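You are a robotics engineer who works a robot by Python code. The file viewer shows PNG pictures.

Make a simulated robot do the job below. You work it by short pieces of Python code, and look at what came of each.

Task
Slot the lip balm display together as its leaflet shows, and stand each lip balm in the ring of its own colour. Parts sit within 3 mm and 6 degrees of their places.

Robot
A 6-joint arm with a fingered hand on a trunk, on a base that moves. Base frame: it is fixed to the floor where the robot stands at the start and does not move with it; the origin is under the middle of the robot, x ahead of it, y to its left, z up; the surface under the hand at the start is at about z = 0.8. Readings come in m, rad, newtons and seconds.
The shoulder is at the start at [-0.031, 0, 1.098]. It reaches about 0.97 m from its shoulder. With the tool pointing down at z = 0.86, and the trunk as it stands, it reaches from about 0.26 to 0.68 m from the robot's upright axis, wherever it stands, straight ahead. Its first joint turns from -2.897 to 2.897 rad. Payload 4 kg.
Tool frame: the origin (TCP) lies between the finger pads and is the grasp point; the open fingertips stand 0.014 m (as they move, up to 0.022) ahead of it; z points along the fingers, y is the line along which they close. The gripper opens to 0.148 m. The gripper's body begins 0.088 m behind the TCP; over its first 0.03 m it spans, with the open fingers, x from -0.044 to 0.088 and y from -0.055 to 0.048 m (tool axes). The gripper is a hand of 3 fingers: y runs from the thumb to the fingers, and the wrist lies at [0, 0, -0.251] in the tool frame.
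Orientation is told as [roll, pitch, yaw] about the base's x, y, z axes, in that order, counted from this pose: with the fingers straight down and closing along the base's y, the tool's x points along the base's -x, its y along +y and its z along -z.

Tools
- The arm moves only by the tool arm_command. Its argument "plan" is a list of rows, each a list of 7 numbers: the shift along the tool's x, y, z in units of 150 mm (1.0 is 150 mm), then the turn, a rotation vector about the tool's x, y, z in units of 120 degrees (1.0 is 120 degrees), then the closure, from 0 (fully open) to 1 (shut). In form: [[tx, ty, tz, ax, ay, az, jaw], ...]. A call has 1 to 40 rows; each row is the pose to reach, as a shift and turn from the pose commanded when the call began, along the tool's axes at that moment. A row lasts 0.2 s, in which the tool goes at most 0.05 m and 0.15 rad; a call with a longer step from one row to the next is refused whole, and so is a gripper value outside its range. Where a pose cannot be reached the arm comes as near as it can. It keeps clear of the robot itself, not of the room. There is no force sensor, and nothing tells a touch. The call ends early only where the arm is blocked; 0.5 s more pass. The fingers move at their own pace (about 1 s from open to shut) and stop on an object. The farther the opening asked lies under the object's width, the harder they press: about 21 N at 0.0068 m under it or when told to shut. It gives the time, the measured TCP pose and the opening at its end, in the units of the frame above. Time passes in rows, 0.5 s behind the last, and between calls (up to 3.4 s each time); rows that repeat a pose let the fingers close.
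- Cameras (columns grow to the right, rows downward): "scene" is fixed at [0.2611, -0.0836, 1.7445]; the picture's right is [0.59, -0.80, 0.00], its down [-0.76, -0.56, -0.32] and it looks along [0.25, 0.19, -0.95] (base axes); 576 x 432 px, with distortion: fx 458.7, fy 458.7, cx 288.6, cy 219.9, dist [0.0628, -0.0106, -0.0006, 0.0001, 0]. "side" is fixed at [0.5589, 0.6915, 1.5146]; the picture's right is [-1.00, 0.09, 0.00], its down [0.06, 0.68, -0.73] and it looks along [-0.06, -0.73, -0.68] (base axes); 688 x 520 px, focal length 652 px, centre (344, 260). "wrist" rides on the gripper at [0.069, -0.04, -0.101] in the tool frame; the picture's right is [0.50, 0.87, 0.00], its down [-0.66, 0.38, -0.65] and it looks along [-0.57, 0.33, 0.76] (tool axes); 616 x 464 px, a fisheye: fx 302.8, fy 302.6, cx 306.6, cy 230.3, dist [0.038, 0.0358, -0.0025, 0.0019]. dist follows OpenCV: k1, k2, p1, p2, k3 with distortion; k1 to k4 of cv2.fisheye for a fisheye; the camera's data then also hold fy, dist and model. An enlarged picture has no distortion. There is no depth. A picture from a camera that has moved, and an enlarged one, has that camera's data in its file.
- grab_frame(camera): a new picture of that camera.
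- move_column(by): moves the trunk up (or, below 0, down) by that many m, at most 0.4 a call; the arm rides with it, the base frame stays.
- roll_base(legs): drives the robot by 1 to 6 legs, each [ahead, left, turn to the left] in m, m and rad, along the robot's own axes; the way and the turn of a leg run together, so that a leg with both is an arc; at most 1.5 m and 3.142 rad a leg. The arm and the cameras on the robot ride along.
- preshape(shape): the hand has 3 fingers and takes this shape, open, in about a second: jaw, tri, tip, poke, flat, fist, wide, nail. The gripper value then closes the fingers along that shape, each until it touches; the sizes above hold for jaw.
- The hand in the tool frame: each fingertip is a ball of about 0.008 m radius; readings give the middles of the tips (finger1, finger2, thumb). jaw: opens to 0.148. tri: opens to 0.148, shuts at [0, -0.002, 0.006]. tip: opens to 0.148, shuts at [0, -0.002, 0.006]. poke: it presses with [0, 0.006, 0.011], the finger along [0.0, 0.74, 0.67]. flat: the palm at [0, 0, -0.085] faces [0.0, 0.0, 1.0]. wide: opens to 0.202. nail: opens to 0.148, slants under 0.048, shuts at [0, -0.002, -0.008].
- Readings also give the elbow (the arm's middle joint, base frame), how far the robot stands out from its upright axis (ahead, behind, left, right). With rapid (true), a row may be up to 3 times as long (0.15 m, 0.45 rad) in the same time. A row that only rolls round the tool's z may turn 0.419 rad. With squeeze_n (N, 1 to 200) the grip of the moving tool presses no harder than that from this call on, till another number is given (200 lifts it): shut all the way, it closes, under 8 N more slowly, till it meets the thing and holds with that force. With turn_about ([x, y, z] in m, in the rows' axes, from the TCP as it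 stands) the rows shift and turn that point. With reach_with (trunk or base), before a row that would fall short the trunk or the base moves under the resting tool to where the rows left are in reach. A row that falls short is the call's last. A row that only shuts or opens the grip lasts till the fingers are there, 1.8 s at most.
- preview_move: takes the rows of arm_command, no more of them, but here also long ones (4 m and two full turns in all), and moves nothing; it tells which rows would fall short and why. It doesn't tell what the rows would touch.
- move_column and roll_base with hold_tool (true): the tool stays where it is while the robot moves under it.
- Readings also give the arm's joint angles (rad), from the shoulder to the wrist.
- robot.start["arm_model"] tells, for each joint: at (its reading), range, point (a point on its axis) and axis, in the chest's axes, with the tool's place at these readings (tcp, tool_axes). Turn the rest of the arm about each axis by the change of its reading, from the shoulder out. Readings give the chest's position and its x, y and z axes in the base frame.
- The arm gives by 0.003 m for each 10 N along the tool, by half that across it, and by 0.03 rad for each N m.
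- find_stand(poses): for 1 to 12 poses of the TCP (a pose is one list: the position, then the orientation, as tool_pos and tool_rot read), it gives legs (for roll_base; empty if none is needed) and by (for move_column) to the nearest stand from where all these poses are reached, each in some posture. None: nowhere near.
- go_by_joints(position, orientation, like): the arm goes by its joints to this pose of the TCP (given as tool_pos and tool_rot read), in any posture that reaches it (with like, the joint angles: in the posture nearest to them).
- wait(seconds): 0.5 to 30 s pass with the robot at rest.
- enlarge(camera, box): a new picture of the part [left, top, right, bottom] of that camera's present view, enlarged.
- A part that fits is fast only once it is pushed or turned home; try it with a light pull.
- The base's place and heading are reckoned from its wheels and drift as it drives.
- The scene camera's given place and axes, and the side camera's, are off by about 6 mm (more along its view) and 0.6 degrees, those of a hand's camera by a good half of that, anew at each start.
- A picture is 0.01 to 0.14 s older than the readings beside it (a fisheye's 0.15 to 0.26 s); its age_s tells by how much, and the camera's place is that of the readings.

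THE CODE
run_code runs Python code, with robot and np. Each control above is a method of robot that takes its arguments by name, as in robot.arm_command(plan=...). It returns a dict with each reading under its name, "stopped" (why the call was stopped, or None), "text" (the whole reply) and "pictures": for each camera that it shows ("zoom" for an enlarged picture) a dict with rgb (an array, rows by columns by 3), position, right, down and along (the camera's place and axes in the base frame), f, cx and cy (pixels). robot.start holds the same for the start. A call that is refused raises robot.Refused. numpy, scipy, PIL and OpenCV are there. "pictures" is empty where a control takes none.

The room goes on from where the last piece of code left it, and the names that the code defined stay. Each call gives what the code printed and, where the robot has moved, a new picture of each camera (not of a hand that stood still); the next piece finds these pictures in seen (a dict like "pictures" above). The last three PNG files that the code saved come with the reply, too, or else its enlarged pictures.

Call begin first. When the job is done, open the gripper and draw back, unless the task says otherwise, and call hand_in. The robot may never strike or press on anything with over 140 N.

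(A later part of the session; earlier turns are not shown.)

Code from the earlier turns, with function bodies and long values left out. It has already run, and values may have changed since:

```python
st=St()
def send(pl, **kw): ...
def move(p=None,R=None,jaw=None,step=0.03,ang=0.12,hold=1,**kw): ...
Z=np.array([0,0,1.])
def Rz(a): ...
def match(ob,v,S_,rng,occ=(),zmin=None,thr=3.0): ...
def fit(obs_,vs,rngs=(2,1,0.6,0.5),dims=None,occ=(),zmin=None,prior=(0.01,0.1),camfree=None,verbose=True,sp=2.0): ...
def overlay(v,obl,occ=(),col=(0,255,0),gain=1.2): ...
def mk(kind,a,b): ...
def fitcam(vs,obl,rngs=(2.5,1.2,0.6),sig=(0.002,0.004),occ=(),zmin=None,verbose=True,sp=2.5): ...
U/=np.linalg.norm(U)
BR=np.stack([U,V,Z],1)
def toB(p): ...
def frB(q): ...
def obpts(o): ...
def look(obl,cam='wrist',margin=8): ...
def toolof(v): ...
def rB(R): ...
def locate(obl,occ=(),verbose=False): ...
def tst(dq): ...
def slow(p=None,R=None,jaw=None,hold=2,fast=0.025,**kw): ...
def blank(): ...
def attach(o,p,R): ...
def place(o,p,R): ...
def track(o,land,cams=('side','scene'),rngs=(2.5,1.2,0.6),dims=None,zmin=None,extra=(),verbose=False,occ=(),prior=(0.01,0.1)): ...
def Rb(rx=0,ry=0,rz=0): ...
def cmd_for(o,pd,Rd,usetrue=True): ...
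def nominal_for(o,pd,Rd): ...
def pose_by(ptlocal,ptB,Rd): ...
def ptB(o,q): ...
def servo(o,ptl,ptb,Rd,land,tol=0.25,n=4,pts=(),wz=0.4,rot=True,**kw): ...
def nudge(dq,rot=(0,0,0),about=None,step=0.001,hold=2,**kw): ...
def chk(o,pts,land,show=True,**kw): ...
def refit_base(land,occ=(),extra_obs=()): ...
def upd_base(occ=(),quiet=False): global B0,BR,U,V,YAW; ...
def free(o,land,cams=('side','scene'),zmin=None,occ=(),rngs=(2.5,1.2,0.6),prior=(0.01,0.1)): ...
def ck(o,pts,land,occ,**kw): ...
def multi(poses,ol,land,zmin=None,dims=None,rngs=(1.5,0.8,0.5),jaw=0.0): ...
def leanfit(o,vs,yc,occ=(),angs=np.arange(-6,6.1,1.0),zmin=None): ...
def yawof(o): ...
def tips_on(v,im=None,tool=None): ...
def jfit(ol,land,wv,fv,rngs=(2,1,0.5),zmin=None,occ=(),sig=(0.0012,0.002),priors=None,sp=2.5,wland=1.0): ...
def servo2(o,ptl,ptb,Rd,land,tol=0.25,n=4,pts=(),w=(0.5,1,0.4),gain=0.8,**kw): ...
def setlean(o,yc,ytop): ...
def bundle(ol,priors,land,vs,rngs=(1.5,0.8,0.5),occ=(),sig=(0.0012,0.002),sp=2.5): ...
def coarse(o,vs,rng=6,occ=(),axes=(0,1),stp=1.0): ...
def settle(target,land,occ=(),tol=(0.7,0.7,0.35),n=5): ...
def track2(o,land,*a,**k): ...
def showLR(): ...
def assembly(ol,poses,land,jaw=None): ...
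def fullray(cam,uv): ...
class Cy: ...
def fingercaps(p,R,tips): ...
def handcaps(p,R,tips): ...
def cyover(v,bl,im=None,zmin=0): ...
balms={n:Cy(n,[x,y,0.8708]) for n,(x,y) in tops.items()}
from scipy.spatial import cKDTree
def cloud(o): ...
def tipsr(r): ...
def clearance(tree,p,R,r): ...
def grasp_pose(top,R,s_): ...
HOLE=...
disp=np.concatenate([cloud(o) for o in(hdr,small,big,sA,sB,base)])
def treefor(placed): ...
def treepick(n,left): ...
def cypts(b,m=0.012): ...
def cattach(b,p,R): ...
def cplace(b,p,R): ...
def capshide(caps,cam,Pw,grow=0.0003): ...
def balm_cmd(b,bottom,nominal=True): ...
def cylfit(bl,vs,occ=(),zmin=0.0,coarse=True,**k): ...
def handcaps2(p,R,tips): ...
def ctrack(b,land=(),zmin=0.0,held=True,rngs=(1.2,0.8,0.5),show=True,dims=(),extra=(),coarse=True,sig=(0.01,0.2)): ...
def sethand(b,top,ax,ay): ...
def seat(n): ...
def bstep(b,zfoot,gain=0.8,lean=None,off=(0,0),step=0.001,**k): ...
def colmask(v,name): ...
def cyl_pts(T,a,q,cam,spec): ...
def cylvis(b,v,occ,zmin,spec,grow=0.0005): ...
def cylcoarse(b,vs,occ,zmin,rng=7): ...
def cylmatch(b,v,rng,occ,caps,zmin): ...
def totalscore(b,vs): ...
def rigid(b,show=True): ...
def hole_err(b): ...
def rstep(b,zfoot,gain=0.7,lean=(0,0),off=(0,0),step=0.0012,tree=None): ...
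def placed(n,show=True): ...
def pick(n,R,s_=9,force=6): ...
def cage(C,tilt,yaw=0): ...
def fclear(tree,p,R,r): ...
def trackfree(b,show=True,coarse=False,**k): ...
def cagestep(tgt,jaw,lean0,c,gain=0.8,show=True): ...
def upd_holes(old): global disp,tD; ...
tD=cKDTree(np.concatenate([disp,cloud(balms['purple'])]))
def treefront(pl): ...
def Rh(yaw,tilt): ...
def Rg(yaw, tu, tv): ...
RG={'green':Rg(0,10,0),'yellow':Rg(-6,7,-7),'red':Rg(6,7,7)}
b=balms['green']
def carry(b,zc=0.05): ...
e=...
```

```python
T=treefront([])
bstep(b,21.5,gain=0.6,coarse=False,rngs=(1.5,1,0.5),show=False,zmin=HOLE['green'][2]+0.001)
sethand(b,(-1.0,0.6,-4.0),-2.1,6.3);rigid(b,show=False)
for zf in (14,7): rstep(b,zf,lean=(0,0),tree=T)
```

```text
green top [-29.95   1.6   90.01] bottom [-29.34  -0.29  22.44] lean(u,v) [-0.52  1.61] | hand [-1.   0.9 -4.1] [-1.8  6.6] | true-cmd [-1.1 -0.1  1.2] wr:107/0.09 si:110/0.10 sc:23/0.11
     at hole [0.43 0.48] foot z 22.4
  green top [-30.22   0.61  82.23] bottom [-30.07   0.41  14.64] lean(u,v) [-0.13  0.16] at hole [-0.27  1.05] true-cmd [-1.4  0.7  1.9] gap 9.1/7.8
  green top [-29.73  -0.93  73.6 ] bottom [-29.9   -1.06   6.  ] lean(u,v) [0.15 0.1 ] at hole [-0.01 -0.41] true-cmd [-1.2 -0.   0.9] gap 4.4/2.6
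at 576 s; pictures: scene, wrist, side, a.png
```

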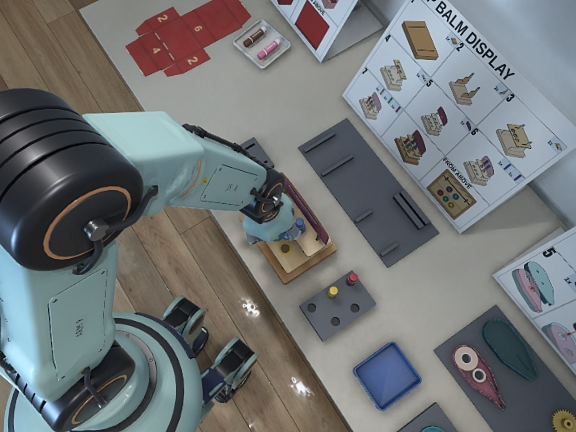

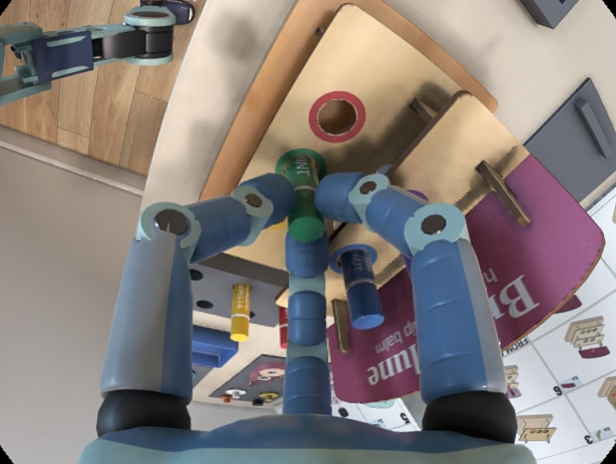

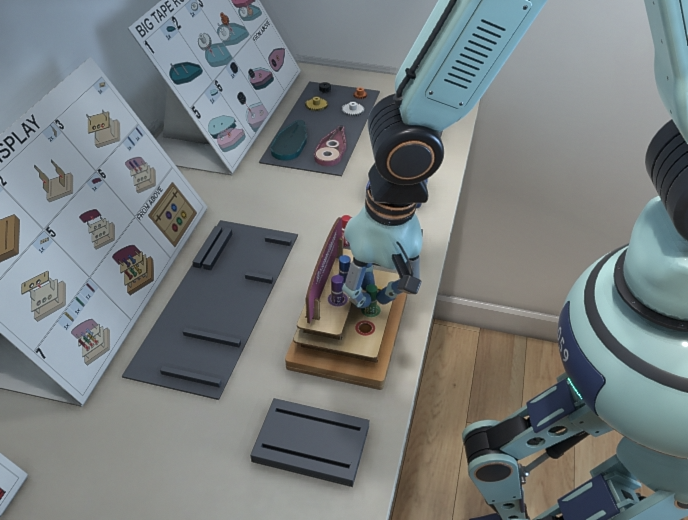

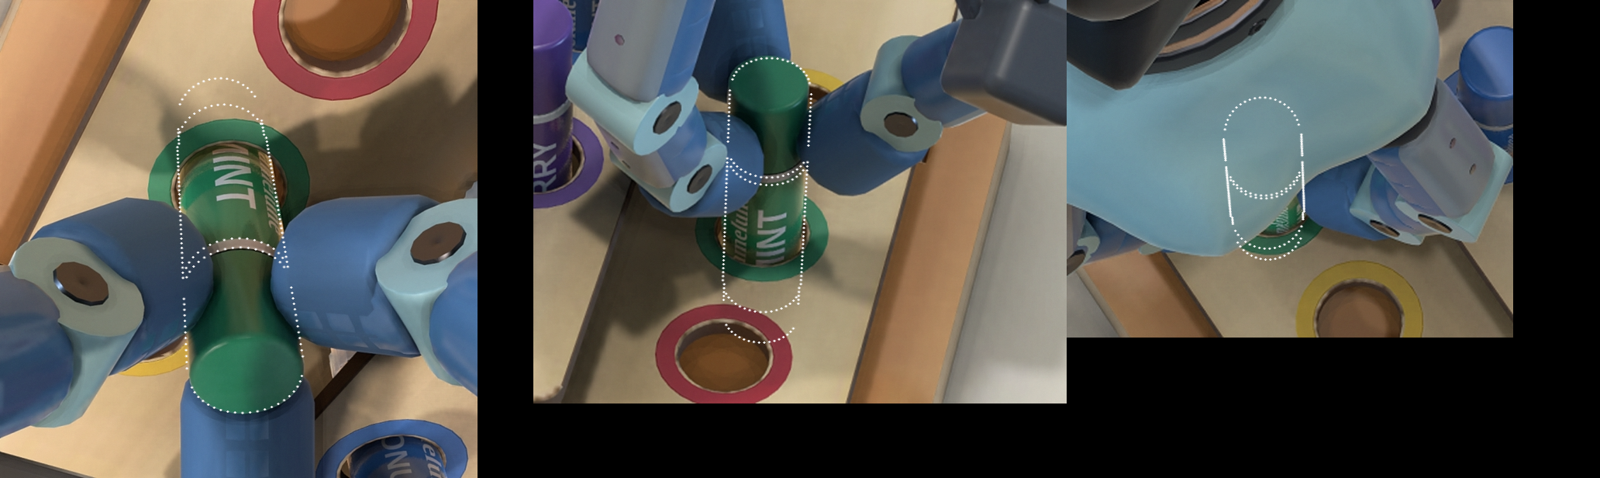

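```python
e,fz=rstep(b,1.8,lean=(0,0),off=(-0.2,0),tree=T)
if fz>1.0: e,fz=rstep(b,0.6,gain=0.5,lean=(0,0),off=(-0.2,0),tree=T)
def release(b,T,shift=(-0.6,0),jaw=0.835):
    global tD
    tD=T;p0=st.p.copy();dp=BR@np.r_[shift,0]*1e-3
    send([(p0,st.R,jaw)]*2+[(p0+dp*k,st.R,jaw) for k in (0.5,1,1,1,1,1)]);print(st.r['fingertips'],st.r['finger_gap'])
    b.a=Z.copy();b.p=seat(b.name);return trackfree(b,coarse=False)
c=release(b,T)
```

```text
green top [-30.67  -0.71  69.18] bottom [-30.51  -0.95   1.58] lean(u,v) [-0.14  0.2 ] at hole [-0.74 -0.25] true-cmd [-1.9 -0.   0.7] gap 4.4/2.5
  green top [-30.65  -0.71  68.24] bottom [-30.45  -0.94   0.64] lean(u,v) [-0.16  0.2 ] at hole [-0.7  -0.24] true-cmd [-2.2 -0.1  0.7] gap 4.2/2.4
[[0.0167, 0.0103, 0.0055], [-0.0165, 0.0102, 0.0059], [-0.0002, -0.02, 0.0058]] 0.0237
  green top [-29.84  -1.27  67.53] bottom [-30.51   0.07  -0.05] lean(u,v) [ 0.57 -1.14] | hand [-1.5  1.2 -3.2] [-3.4  7. ] | true-cmd [-1.5 -0.1  0.7] wr:107/0.08 si:82/0.09
    centre [-30.   -0.1  58.2] tips [[-20.0, 16.7, 59.1], [-19.8, -16.5, 60.1], [-49.9, -0.6, 56.1]] r 19.4
    disp [19.2 10.7  2.1 16.3 12.3  2.2 65.5 34.4 15.8] balm [5.3 3.4 4.6] hole [-0.4  0.1]
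at 581 s; pictures: scene, wrist, side, a.png
```

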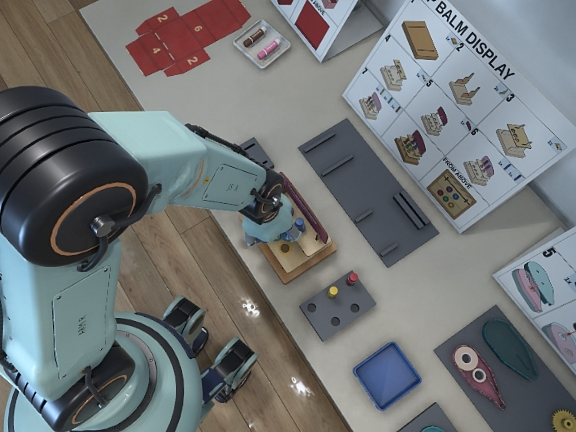

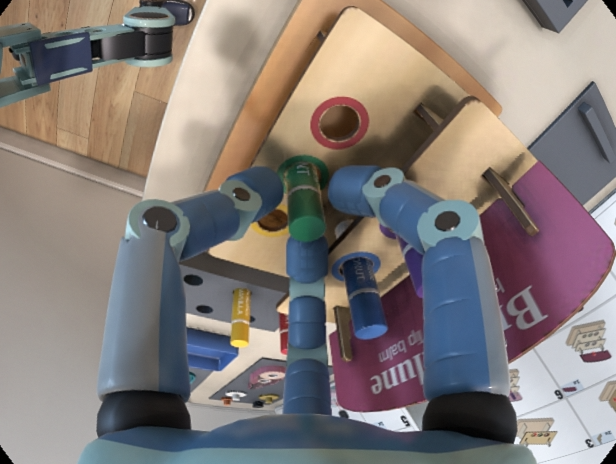

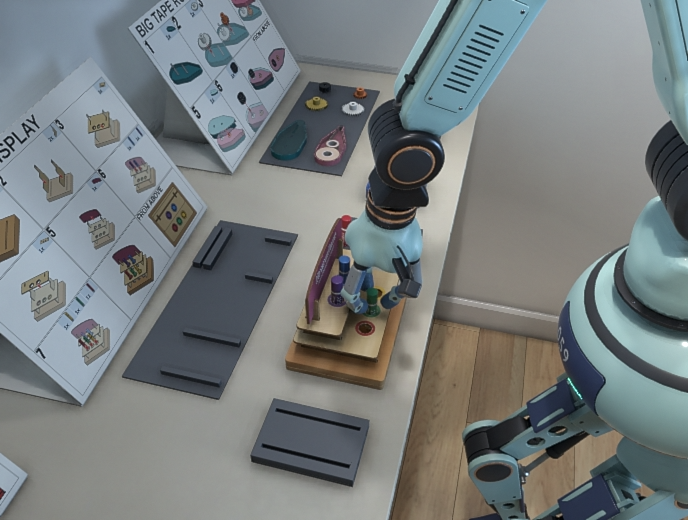

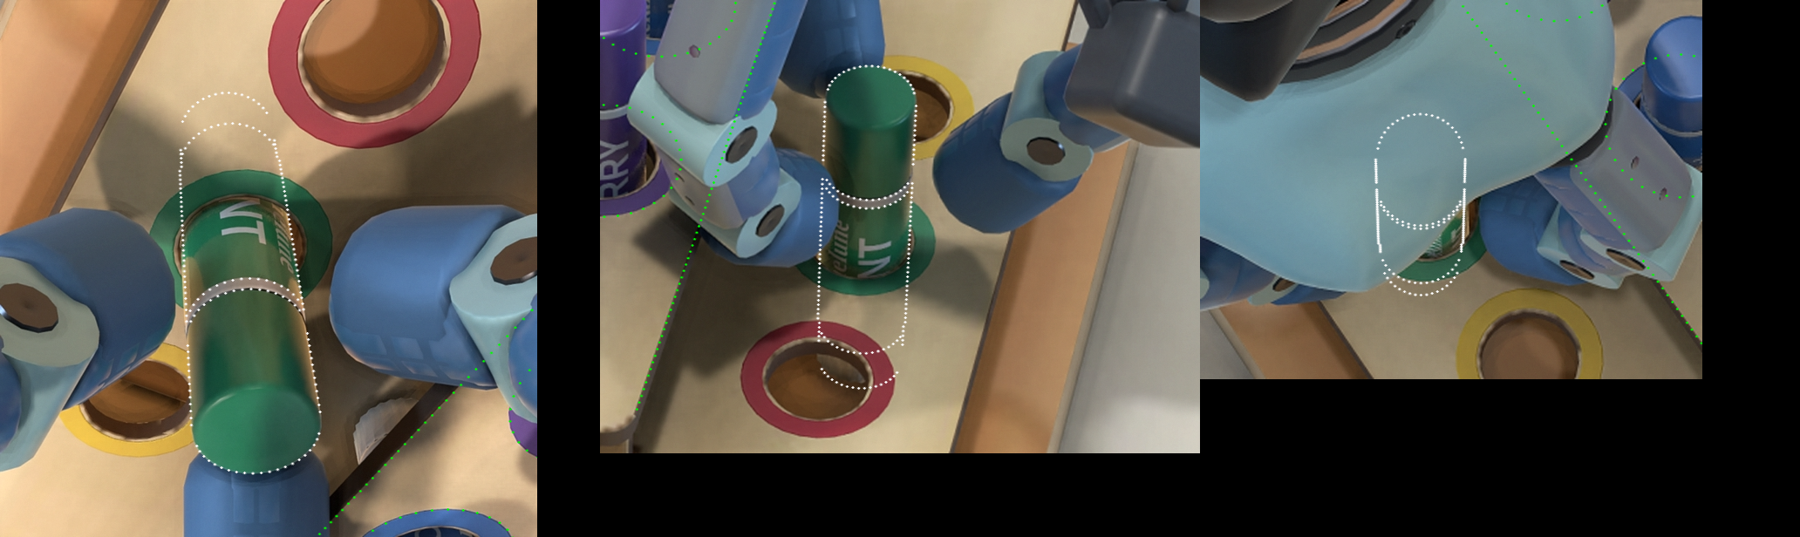

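```python
def leave(b):
    move(st.p+Z*0.022,step=0.0018,hold=0);move(st.p+Z*0.03-U*0.006,step=0.006,hold=0);slow(st.p+Z*0.025-U*0.008,hold=2);placed(b.name,show=False)
leave(b)
def approach(n,R,s_):
    b=balms[n];top=b.p.copy();pg,_=grasp_pose(top,R,s_)
    zs_=max(st.p[2],0.985)
    if st.p[2]<zs_-0.001: move([st.p[0],st.p[1],zs_],step=0.02,hold=0)
    move([pg[0],pg[1],zs_],R,jaw=0.74,step=0.025,hold=0)
    slow(pg+[0,0,0.02],hold=0);slow(pg)
    for i in range(6):
        b.p=top.copy();b.a=Z.copy()
        ctrack(b,held=False,zmin=0.826,show=True,rngs=(1.5,0.8),coarse=False);p,_=ctrack.tool;e=(p-grasp_pose(b.p,R,s_)[0])@BR*1e3
        if np.abs(e).max()<0.8 or i==5: break
        nudge(-e*0.6)
    print('e',np.round(e,2))
b=balms['yellow'];approach('yellow',RG['yellow'],6)
```

```text
green top [-29.91  -1.1   67.43] bottom [-29.63  -1.11  -0.17] lean(u,v) [-0.24  0.  ] | hand [ 1.9  6.9 75.1] [-2.3  5.9] | true-cmd [-1.7 -0.4  1. ] wr:107/0.17 si:107/0.09 sc:73/0.09
    at hole [ 0.08 -0.51]
  yellow top [  -0.51 -161.27   52.01] bottom [  -1.58 -159.48  -15.56] lean(u,v) [ 0.91 -1.52] | hand [-0.3  1.7  1. ] [6.6 6.8] | true-cmd [-0.7  0.8  0.8] wr:121/0.12 si:121/0.12
  yellow top [  -0.79 -161.2    51.76] bottom [  -1.12 -160.62  -15.84] lean(u,v) [ 0.28 -0.49] | hand [ 1.2  0.5 -0.9] [7.6 6.2] | true-cmd [-0.3  0.2 -0.8] wr:121/0.11 si:121/0.09
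  yellow top [  -0.79 -161.24   51.72] bottom [  -1.08 -160.69  -15.88] lean(u,v) [ 0.25 -0.46] | hand [ 1.1  0.6 -0.9] [7.6 6.1] | true-cmd [-0.3  0.1 -1.4] wr:121/0.11 si:121/0.10
  yellow top [  -0.48 -161.23   52.02] bottom [  -1.45 -159.73  -15.55] lean(u,v) [ 0.83 -1.27] | hand [0.4 0.7 1. ] [6.7 6.8] | true-cmd [-0.2  0.5  0.3] wr:121/0.11 si:121/0.12
  yellow top [  -0.47 -161.26   52.01] bottom [  -1.46 -159.75  -15.57] lean(u,v) [ 0.84 -1.28] | hand [0.3 0.7 1.1] [6.7 6.8] | true-cmd [-0.3  0.6  0.8] wr:121/0.11 si:121/0.13
  yellow top [  -0.54 -162.72   50.5 ] bottom [  -0.82 -161.85  -17.1 ] lean(u,v) [ 0.24 -0.74] | hand [-0.8  1.9  1.1] [7.2 6.1] | true-cmd [-1.5  0.6  0. ] wr:117/0.23 si:119/0.08
e [-1.2   1.55  1.07]
at 598 s; pictures: scene, wrist, side, a.png
```

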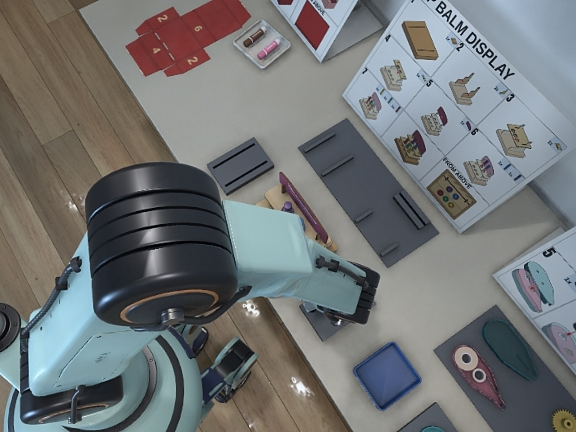

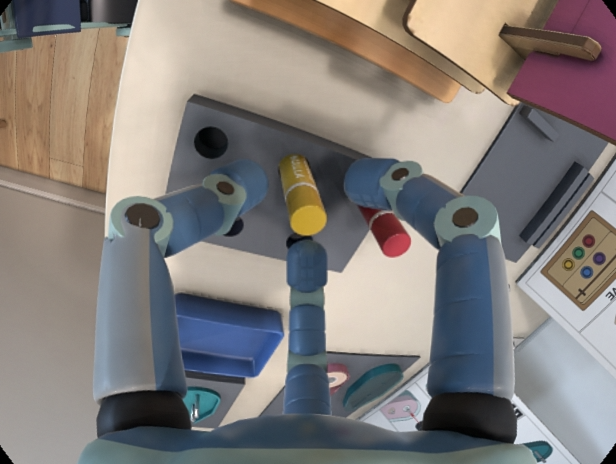

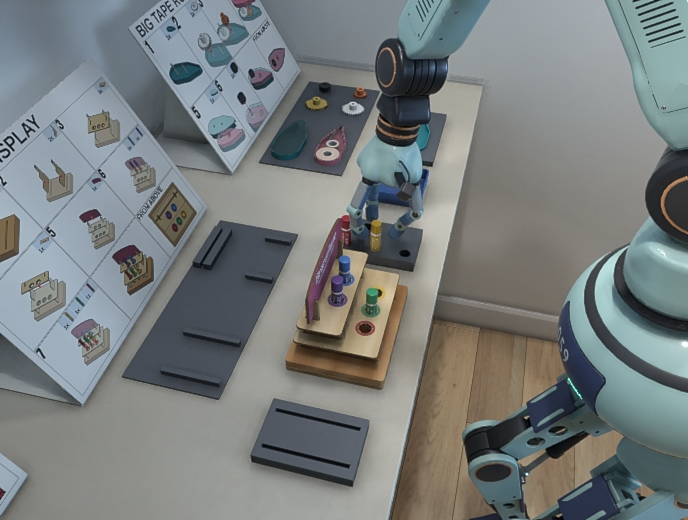

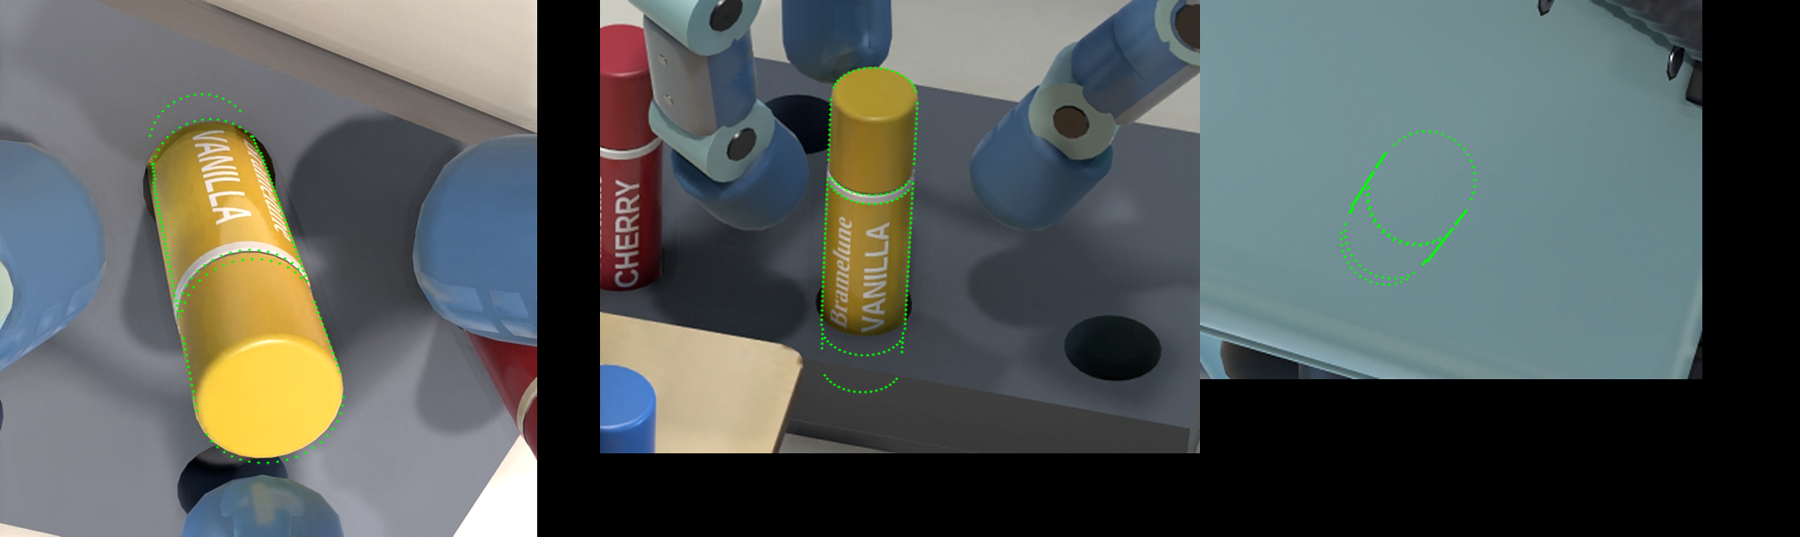

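```python
def grab(b,top,force=6):
    send([(st.p,st.R,j) for j in (0.8,0.84,0.88,0.92,0.95,0.95,0.95)],squeeze_n=force);print(st.r['fingertips'],st.r['finger_gap'])
    b.p=top.copy();b.a=Z.copy()
    ctrack(b,held=False,zmin=0.826,coarse=False,rngs=(1.5,1,0.5),show=False)
    move(st.p+[0,0,0.022],step=0.002,hold=0);slow(st.p+[0,0,0.008])
    ctrack(b)
grab(b,frB([-0.6,-161.2,52.0]))
```

```text
[[0.0121, 0.0067, 0.0051], [-0.0118, 0.0068, 0.0053], [-0.0004, -0.0148, 0.005]] 0.015
  yellow top [  -1.27 -163.14   50.87] bottom [   0.68 -161.72  -16.69] lean(u,v) [-1.65 -1.21] | hand [-1.1  1.2  0.5] [6.6 4.3] | true-cmd [-1.5  0.5 -0.1] wr:68/0.22 si:80/0.06
  yellow top [  -1.77 -160.92   83.26] bottom [   0.56 -159.01   15.72] lean(u,v) [-1.97 -1.62] | hand [ 1.  -0.1 -2. ] [6.2 4. ] | true-cmd [-0.5  0.8 -0.4] wr:134/0.08 si:148/0.09
at 605 s; pictures: scene, wrist, side, a.png
```

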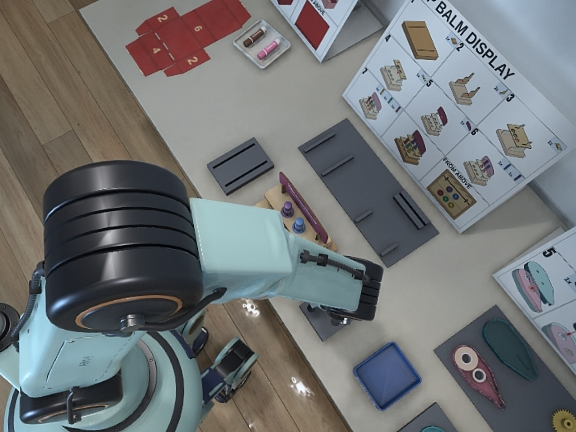

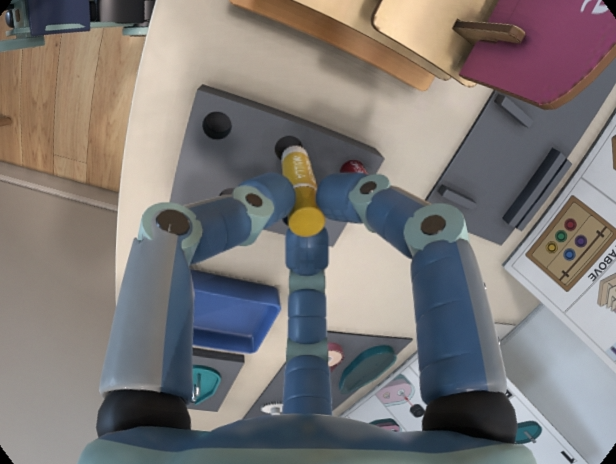

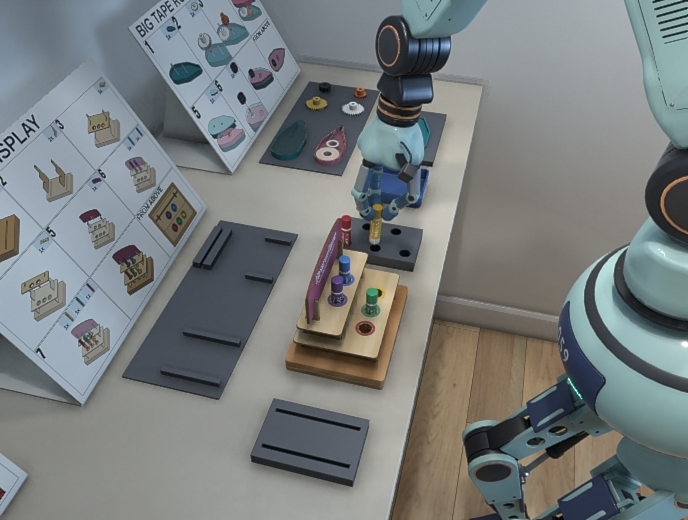

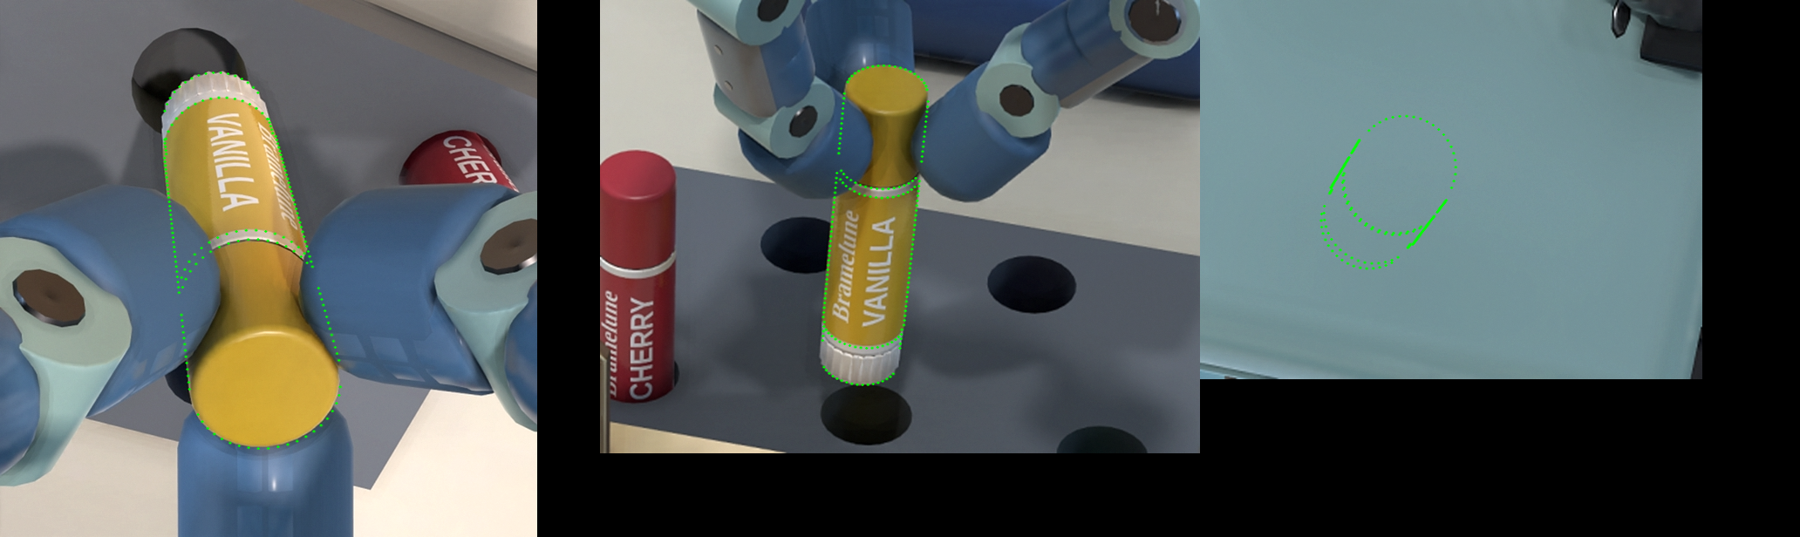

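```python
carry(b,0.035)
e,z_=bstep(b,35.0,coarse=False,rngs=(1.5,1,0.5),lean=(0,0),show=False)
for i in range(3):
    e,z_=bstep(b,32.3,gain=0.6,coarse=False,rngs=(1.5,1,0.5))
    if np.hypot(*e)<0.9: break
```

```text
yellow top [-31.44 -34.55 108.03] bottom [-32.13 -33.83  40.44] lean(u,v) [ 0.59 -0.61] | hand [ 0.2  0.1 -1.2] [5.8 3.6] | true-cmd [-1.9  0.8  1.7] wr:129/0.09 si:136/0.11
(array([-2.3732,  0.768 ]), np.float64(40.43637905514919))
  yellow top [-29.36 -34.75 102.05] bottom [-29.55 -35.13  34.45] lean(u,v) [0.16 0.32] | hand [ 0.3  0.1 -1.2] [5.8 3.6] | true-cmd [-1.2  0.6  1. ] wr:130/0.07 si:123/0.11
     at hole [ 0.21 -0.53] foot z 34.5
  yellow top [-28.53 -35.26 100.57] bottom [-28.72 -35.6   32.97] lean(u,v) [0.16 0.29] | hand [ 0.3  0.1 -1.2] [5.8 3.6] | true-cmd [-0.2 -0.3  1.7] wr:129/0.08 si:120/0.12
     at hole [ 1.04 -1.  ] foot z 33.0
  yellow top [-29.93 -35.59  98.32] bottom [-30.18 -35.91  30.72] lean(u,v) [0.21 0.27] | hand [ 0.1  0.2 -1. ] [5.8 3.7] | true-cmd [-1.1 -1.   0.3] wr:129/0.08 si:119/0.09
     at hole [-0.42 -1.31] foot z 30.7
  yellow top [-29.52 -34.06 100.81] bottom [-29.69 -34.36  33.21] lean(u,v) [0.15 0.26] | hand [ 0.1  0.2 -0.9] [5.7 3.7] | true-cmd [-0.9 -0.3  1.3] wr:129/0.07 si:119/0.10
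     at hole [0.07 0.24] foot z 33.2
at 617 s; pictures: scene, wrist, side, a.png
```

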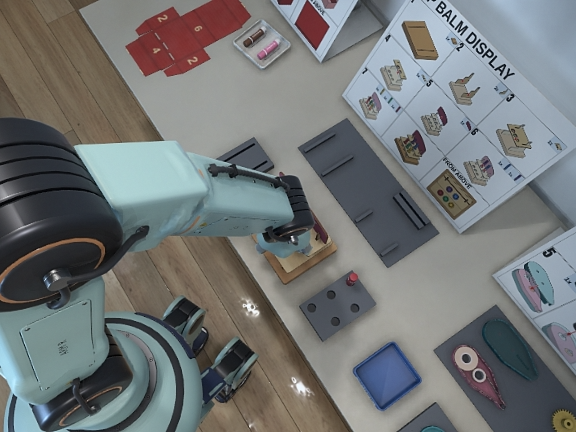

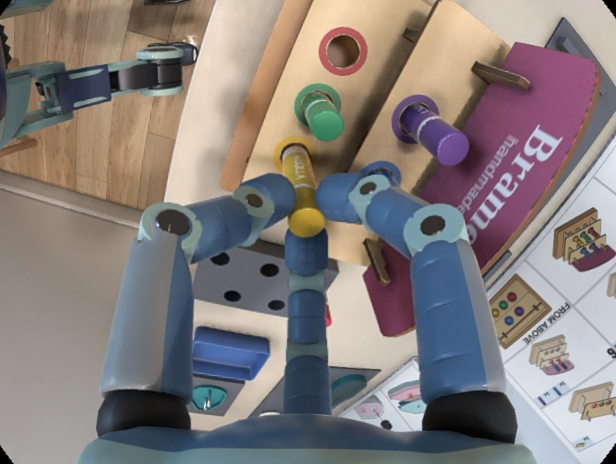

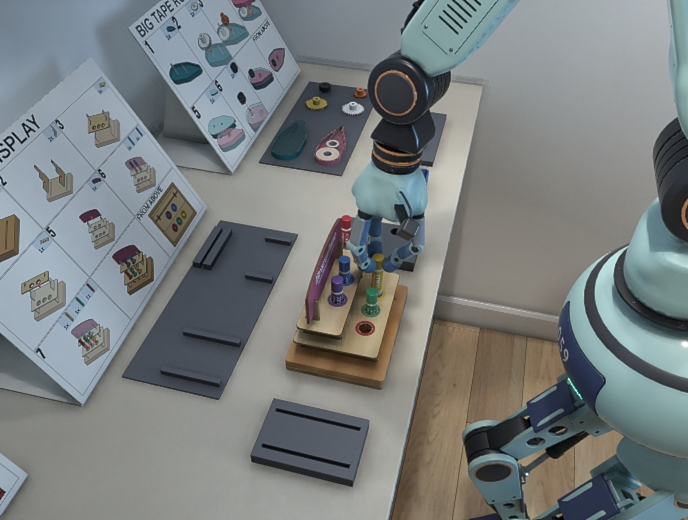

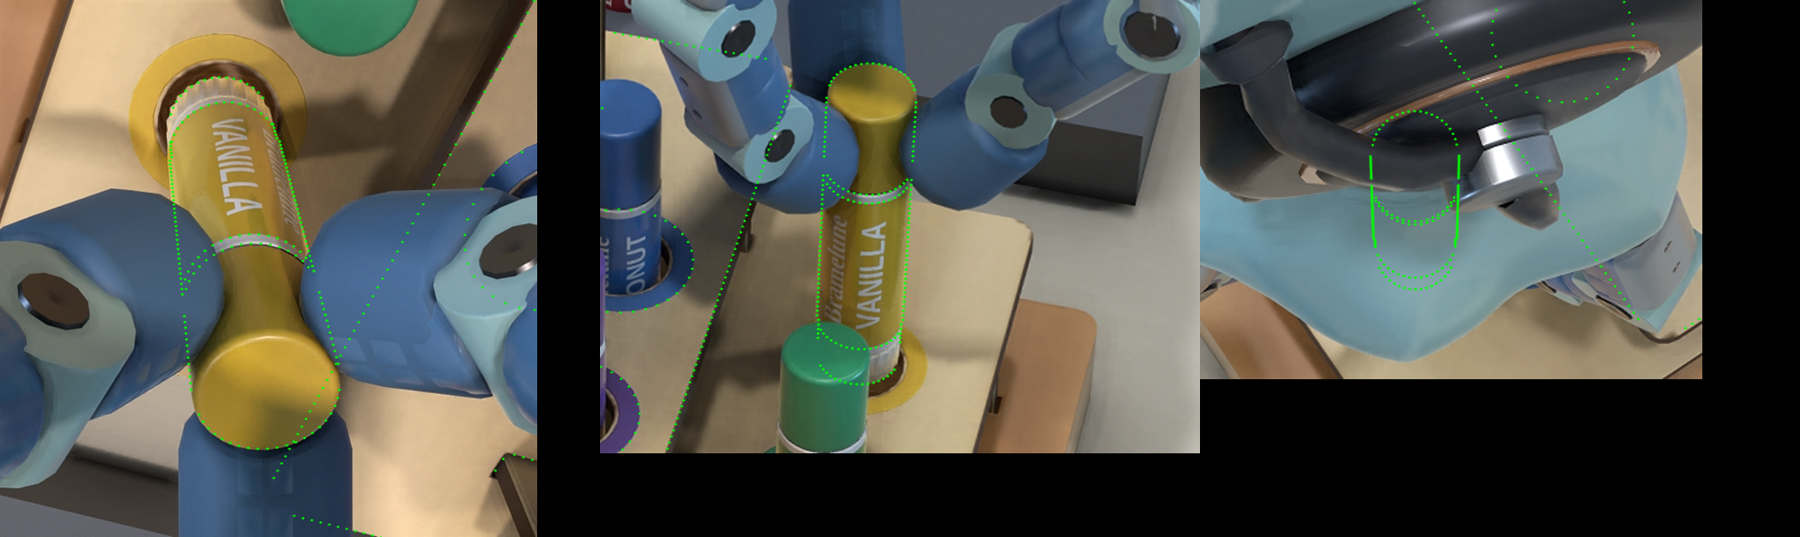

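```python
T=cKDTree(np.concatenate([disp]+[cloud(balms[k]) for k in ('purple','blue','green')]))
def insert(b,T):
    hp0,ha0=b.hp.copy(),b.ha.copy()
    for zf in (29.5,26,21.5):
        bstep(b,zf,gain=0.55,coarse=False,rngs=(1.5,1,0.5),show=True,zmin=HOLE[b.name][2]+0.001 if zf<25 else 0)
        if abs(b.hp[2]-hp0[2])>0.0012: print('slipped?');return False
    b.hp,b.ha=(hp0+b.hp)/2,(ha0+b.ha)/np.linalg.norm(ha0+b.ha);rigid(b,show=False)
    for zf in (14,7): rstep(b,zf,lean=(0,0),tree=T)
    return True
insert(b,T)
```

```text
yellow top [-29.61 -33.46  96.14] bottom [-29.63 -34.09  28.54] lean(u,v) [0.02 0.53] | hand [-0.2  0.4 -0.3] [6.1 3.5] | true-cmd [-1.2  0.7  0.9] wr:128/0.10 si:111/0.10
     at hole [0.13 0.52] foot z 28.5
  yellow top [-29.53 -34.3   94.79] bottom [-29.71 -33.93  27.19] lean(u,v) [ 0.15 -0.31] | hand [ 0.1 -0.1 -1.4] [5.2 3.7] | true-cmd [-0.5 -0.1  1.1] wr:130/0.09 si:109/0.11
     at hole [0.06 0.66] foot z 27.2
  yellow top [-29.52 -35.39  86.23] bottom [-29.43 -33.72  18.65] lean(u,v) [-0.08 -1.42] | hand [-1.3  0.3  0.5] [4.  3.7] | true-cmd [-0.9  0.5  0.2] wr:80/0.07 si:87/0.07
     at hole [0.31 0.63] foot z 18.7
slipped?
at 621 s; pictures: scene, wrist, side, a.png
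```

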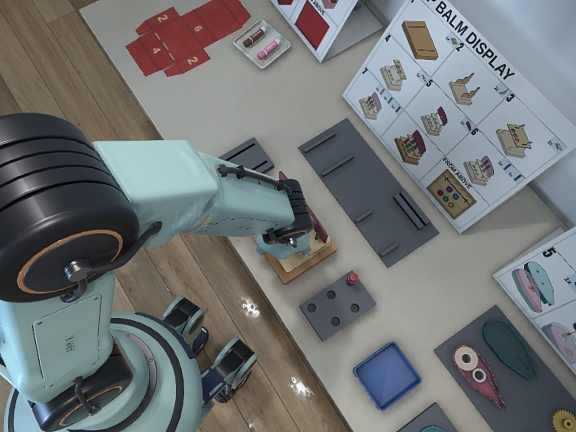

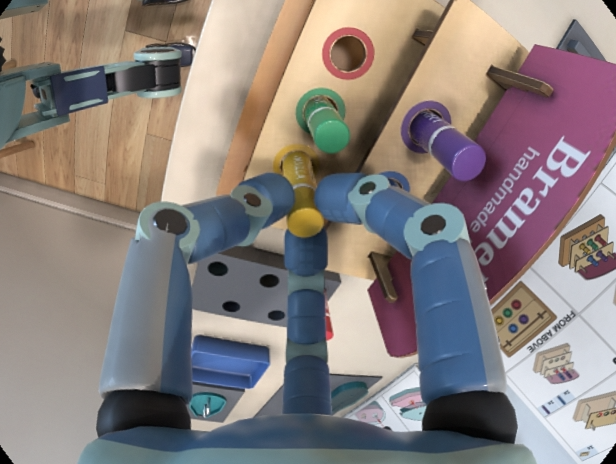

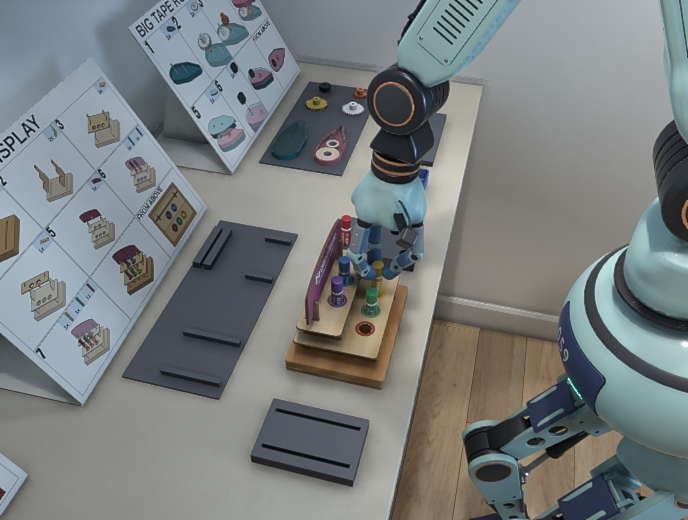

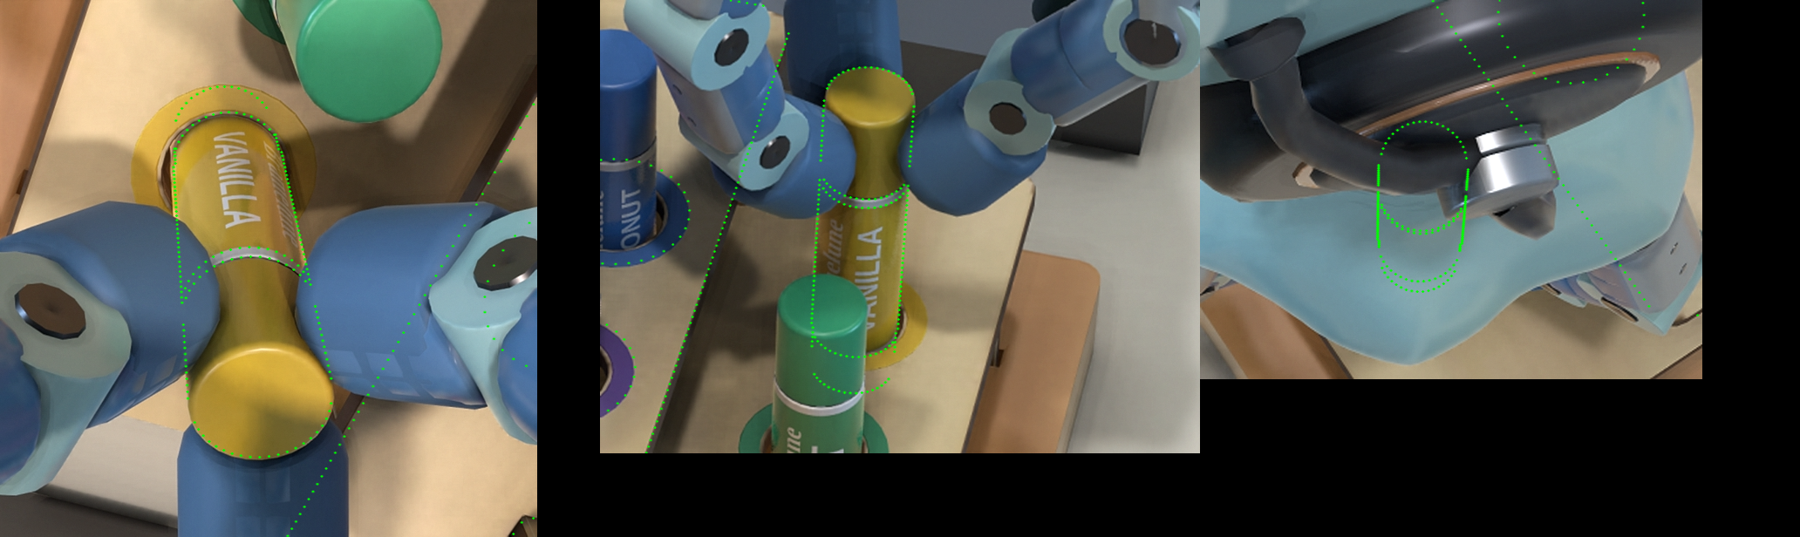

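```python
sethand(b,(0.1,0.2,-1.0),5.2,3.7);rigid(b,show=False)
for zf in (13,6.5): rstep(b,zf,lean=(0,0),tree=T)
```

```text
yellow top [-30.76 -35.28  81.74] bottom [-30.89 -34.93  14.14] lean(u,v) [ 0.11 -0.3 ] at hole [-1.11 -0.4 ] true-cmd [-1.9 -0.4  1.4] gap 6.8/6.1
  yellow top [-28.63 -34.84  74.48] bottom [-28.62 -34.46   6.88] lean(u,v) [-0.01 -0.32] at hole [1.14 0.02] true-cmd [-0.5 -0.4  1.7] gap 4.3/3.4
at 624 s; pictures: scene, wrist, side, a.png
```

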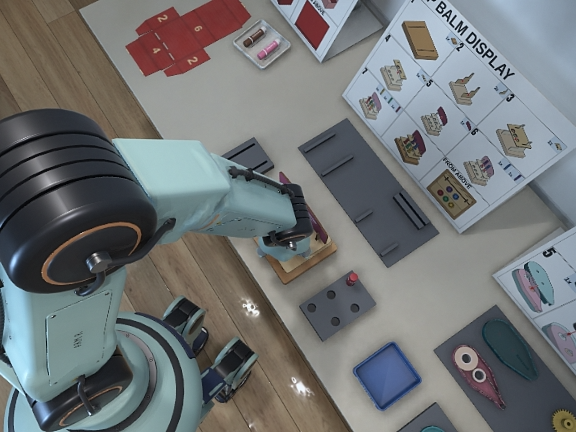

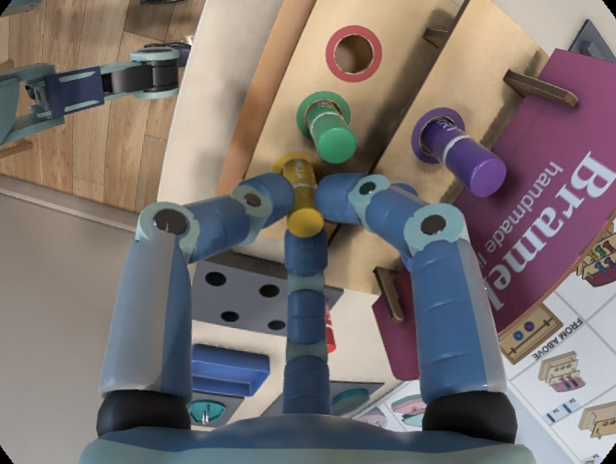

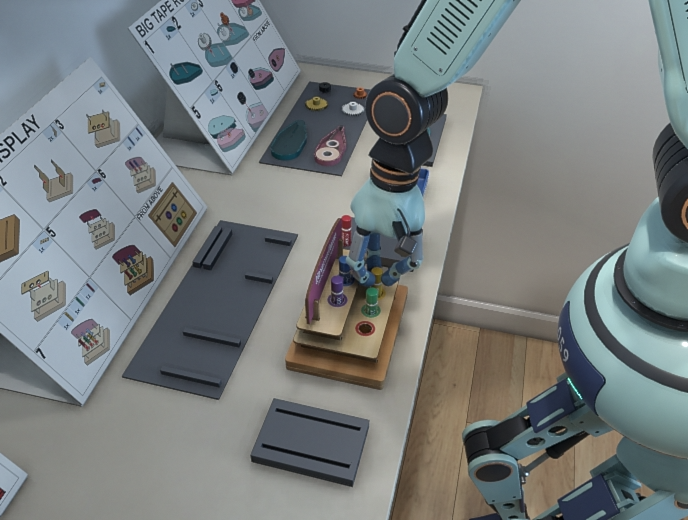

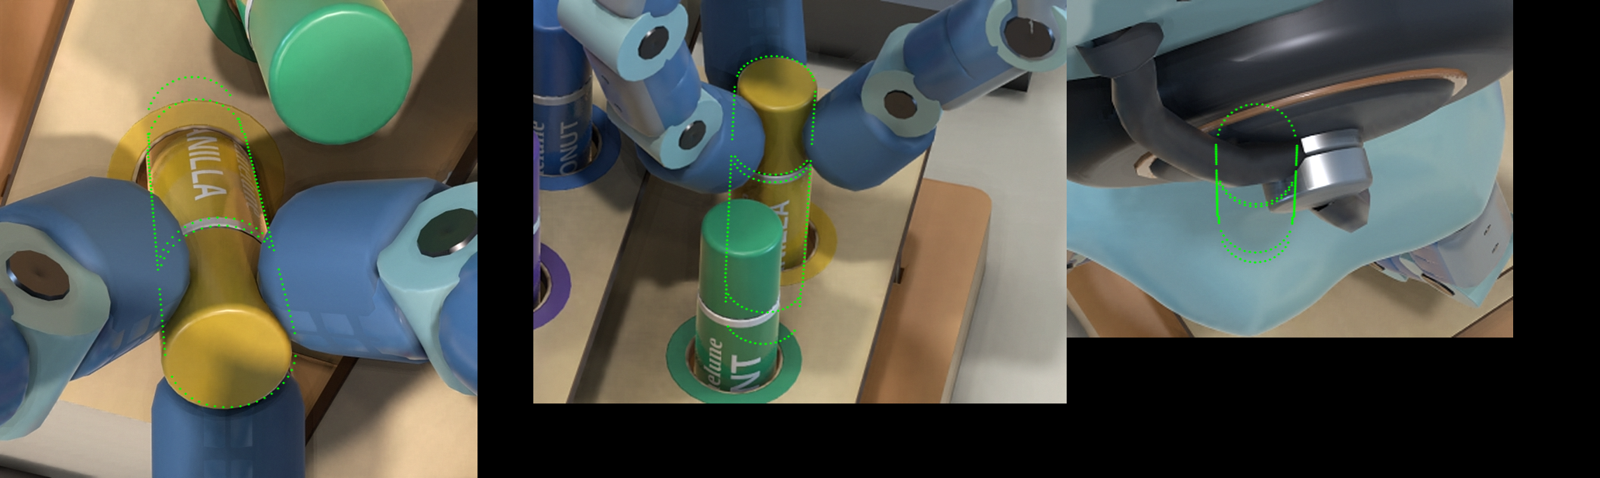

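```python
e,fz=rstep(b,2.0,gain=0.6,lean=(0,0),off=(-0.2,-0.2),tree=T)
for i in range(2):
    if fz>1.1 or np.hypot(*e)>1.1: e,fz=rstep(b,0.7,gain=0.5,lean=(0,0),off=(-0.2,-0.2),tree=T)
c=release(b,T,shift=(-0.5,-0.5),jaw=0.845)
```

```text
yellow top [-30.08 -34.18  67.94] bottom [-30.06 -33.82   0.35] lean(u,v) [-0.02 -0.31] at hole [-0.31  0.63] true-cmd [-1.1  0.2  0.1] gap 1.9/1.0
[[0.0169, 0.0096, 0.0058], [-0.0174, 0.009, 0.0048], [-0.0001, -0.0193, 0.0062]] 0.0235
  yellow top [-29.12 -34.73  67.27] bottom [-30.88 -32.12  -0.25] lean(u,v) [ 1.49 -2.21] | hand [0.3 1.5 0.8] [3.5 5.4] | true-cmd [-1.1 -0.1  1.1] wr:107/0.09 si:71/0.11
    centre [-30.2 -34.4  62. ] tips [[-19.0, -18.7, 64.4], [-23.1, -52.7, 62.1], [-49.4, -32.4, 60.5]] r 19.6
    disp [11.9 10.   1.3 36.3 13.2  4.6 57.8 30.2 20.4] balm [4.  4.2 5.6] hole [-0.37  1.36]
at 629 s; pictures: scene, wrist, side, a.png
```

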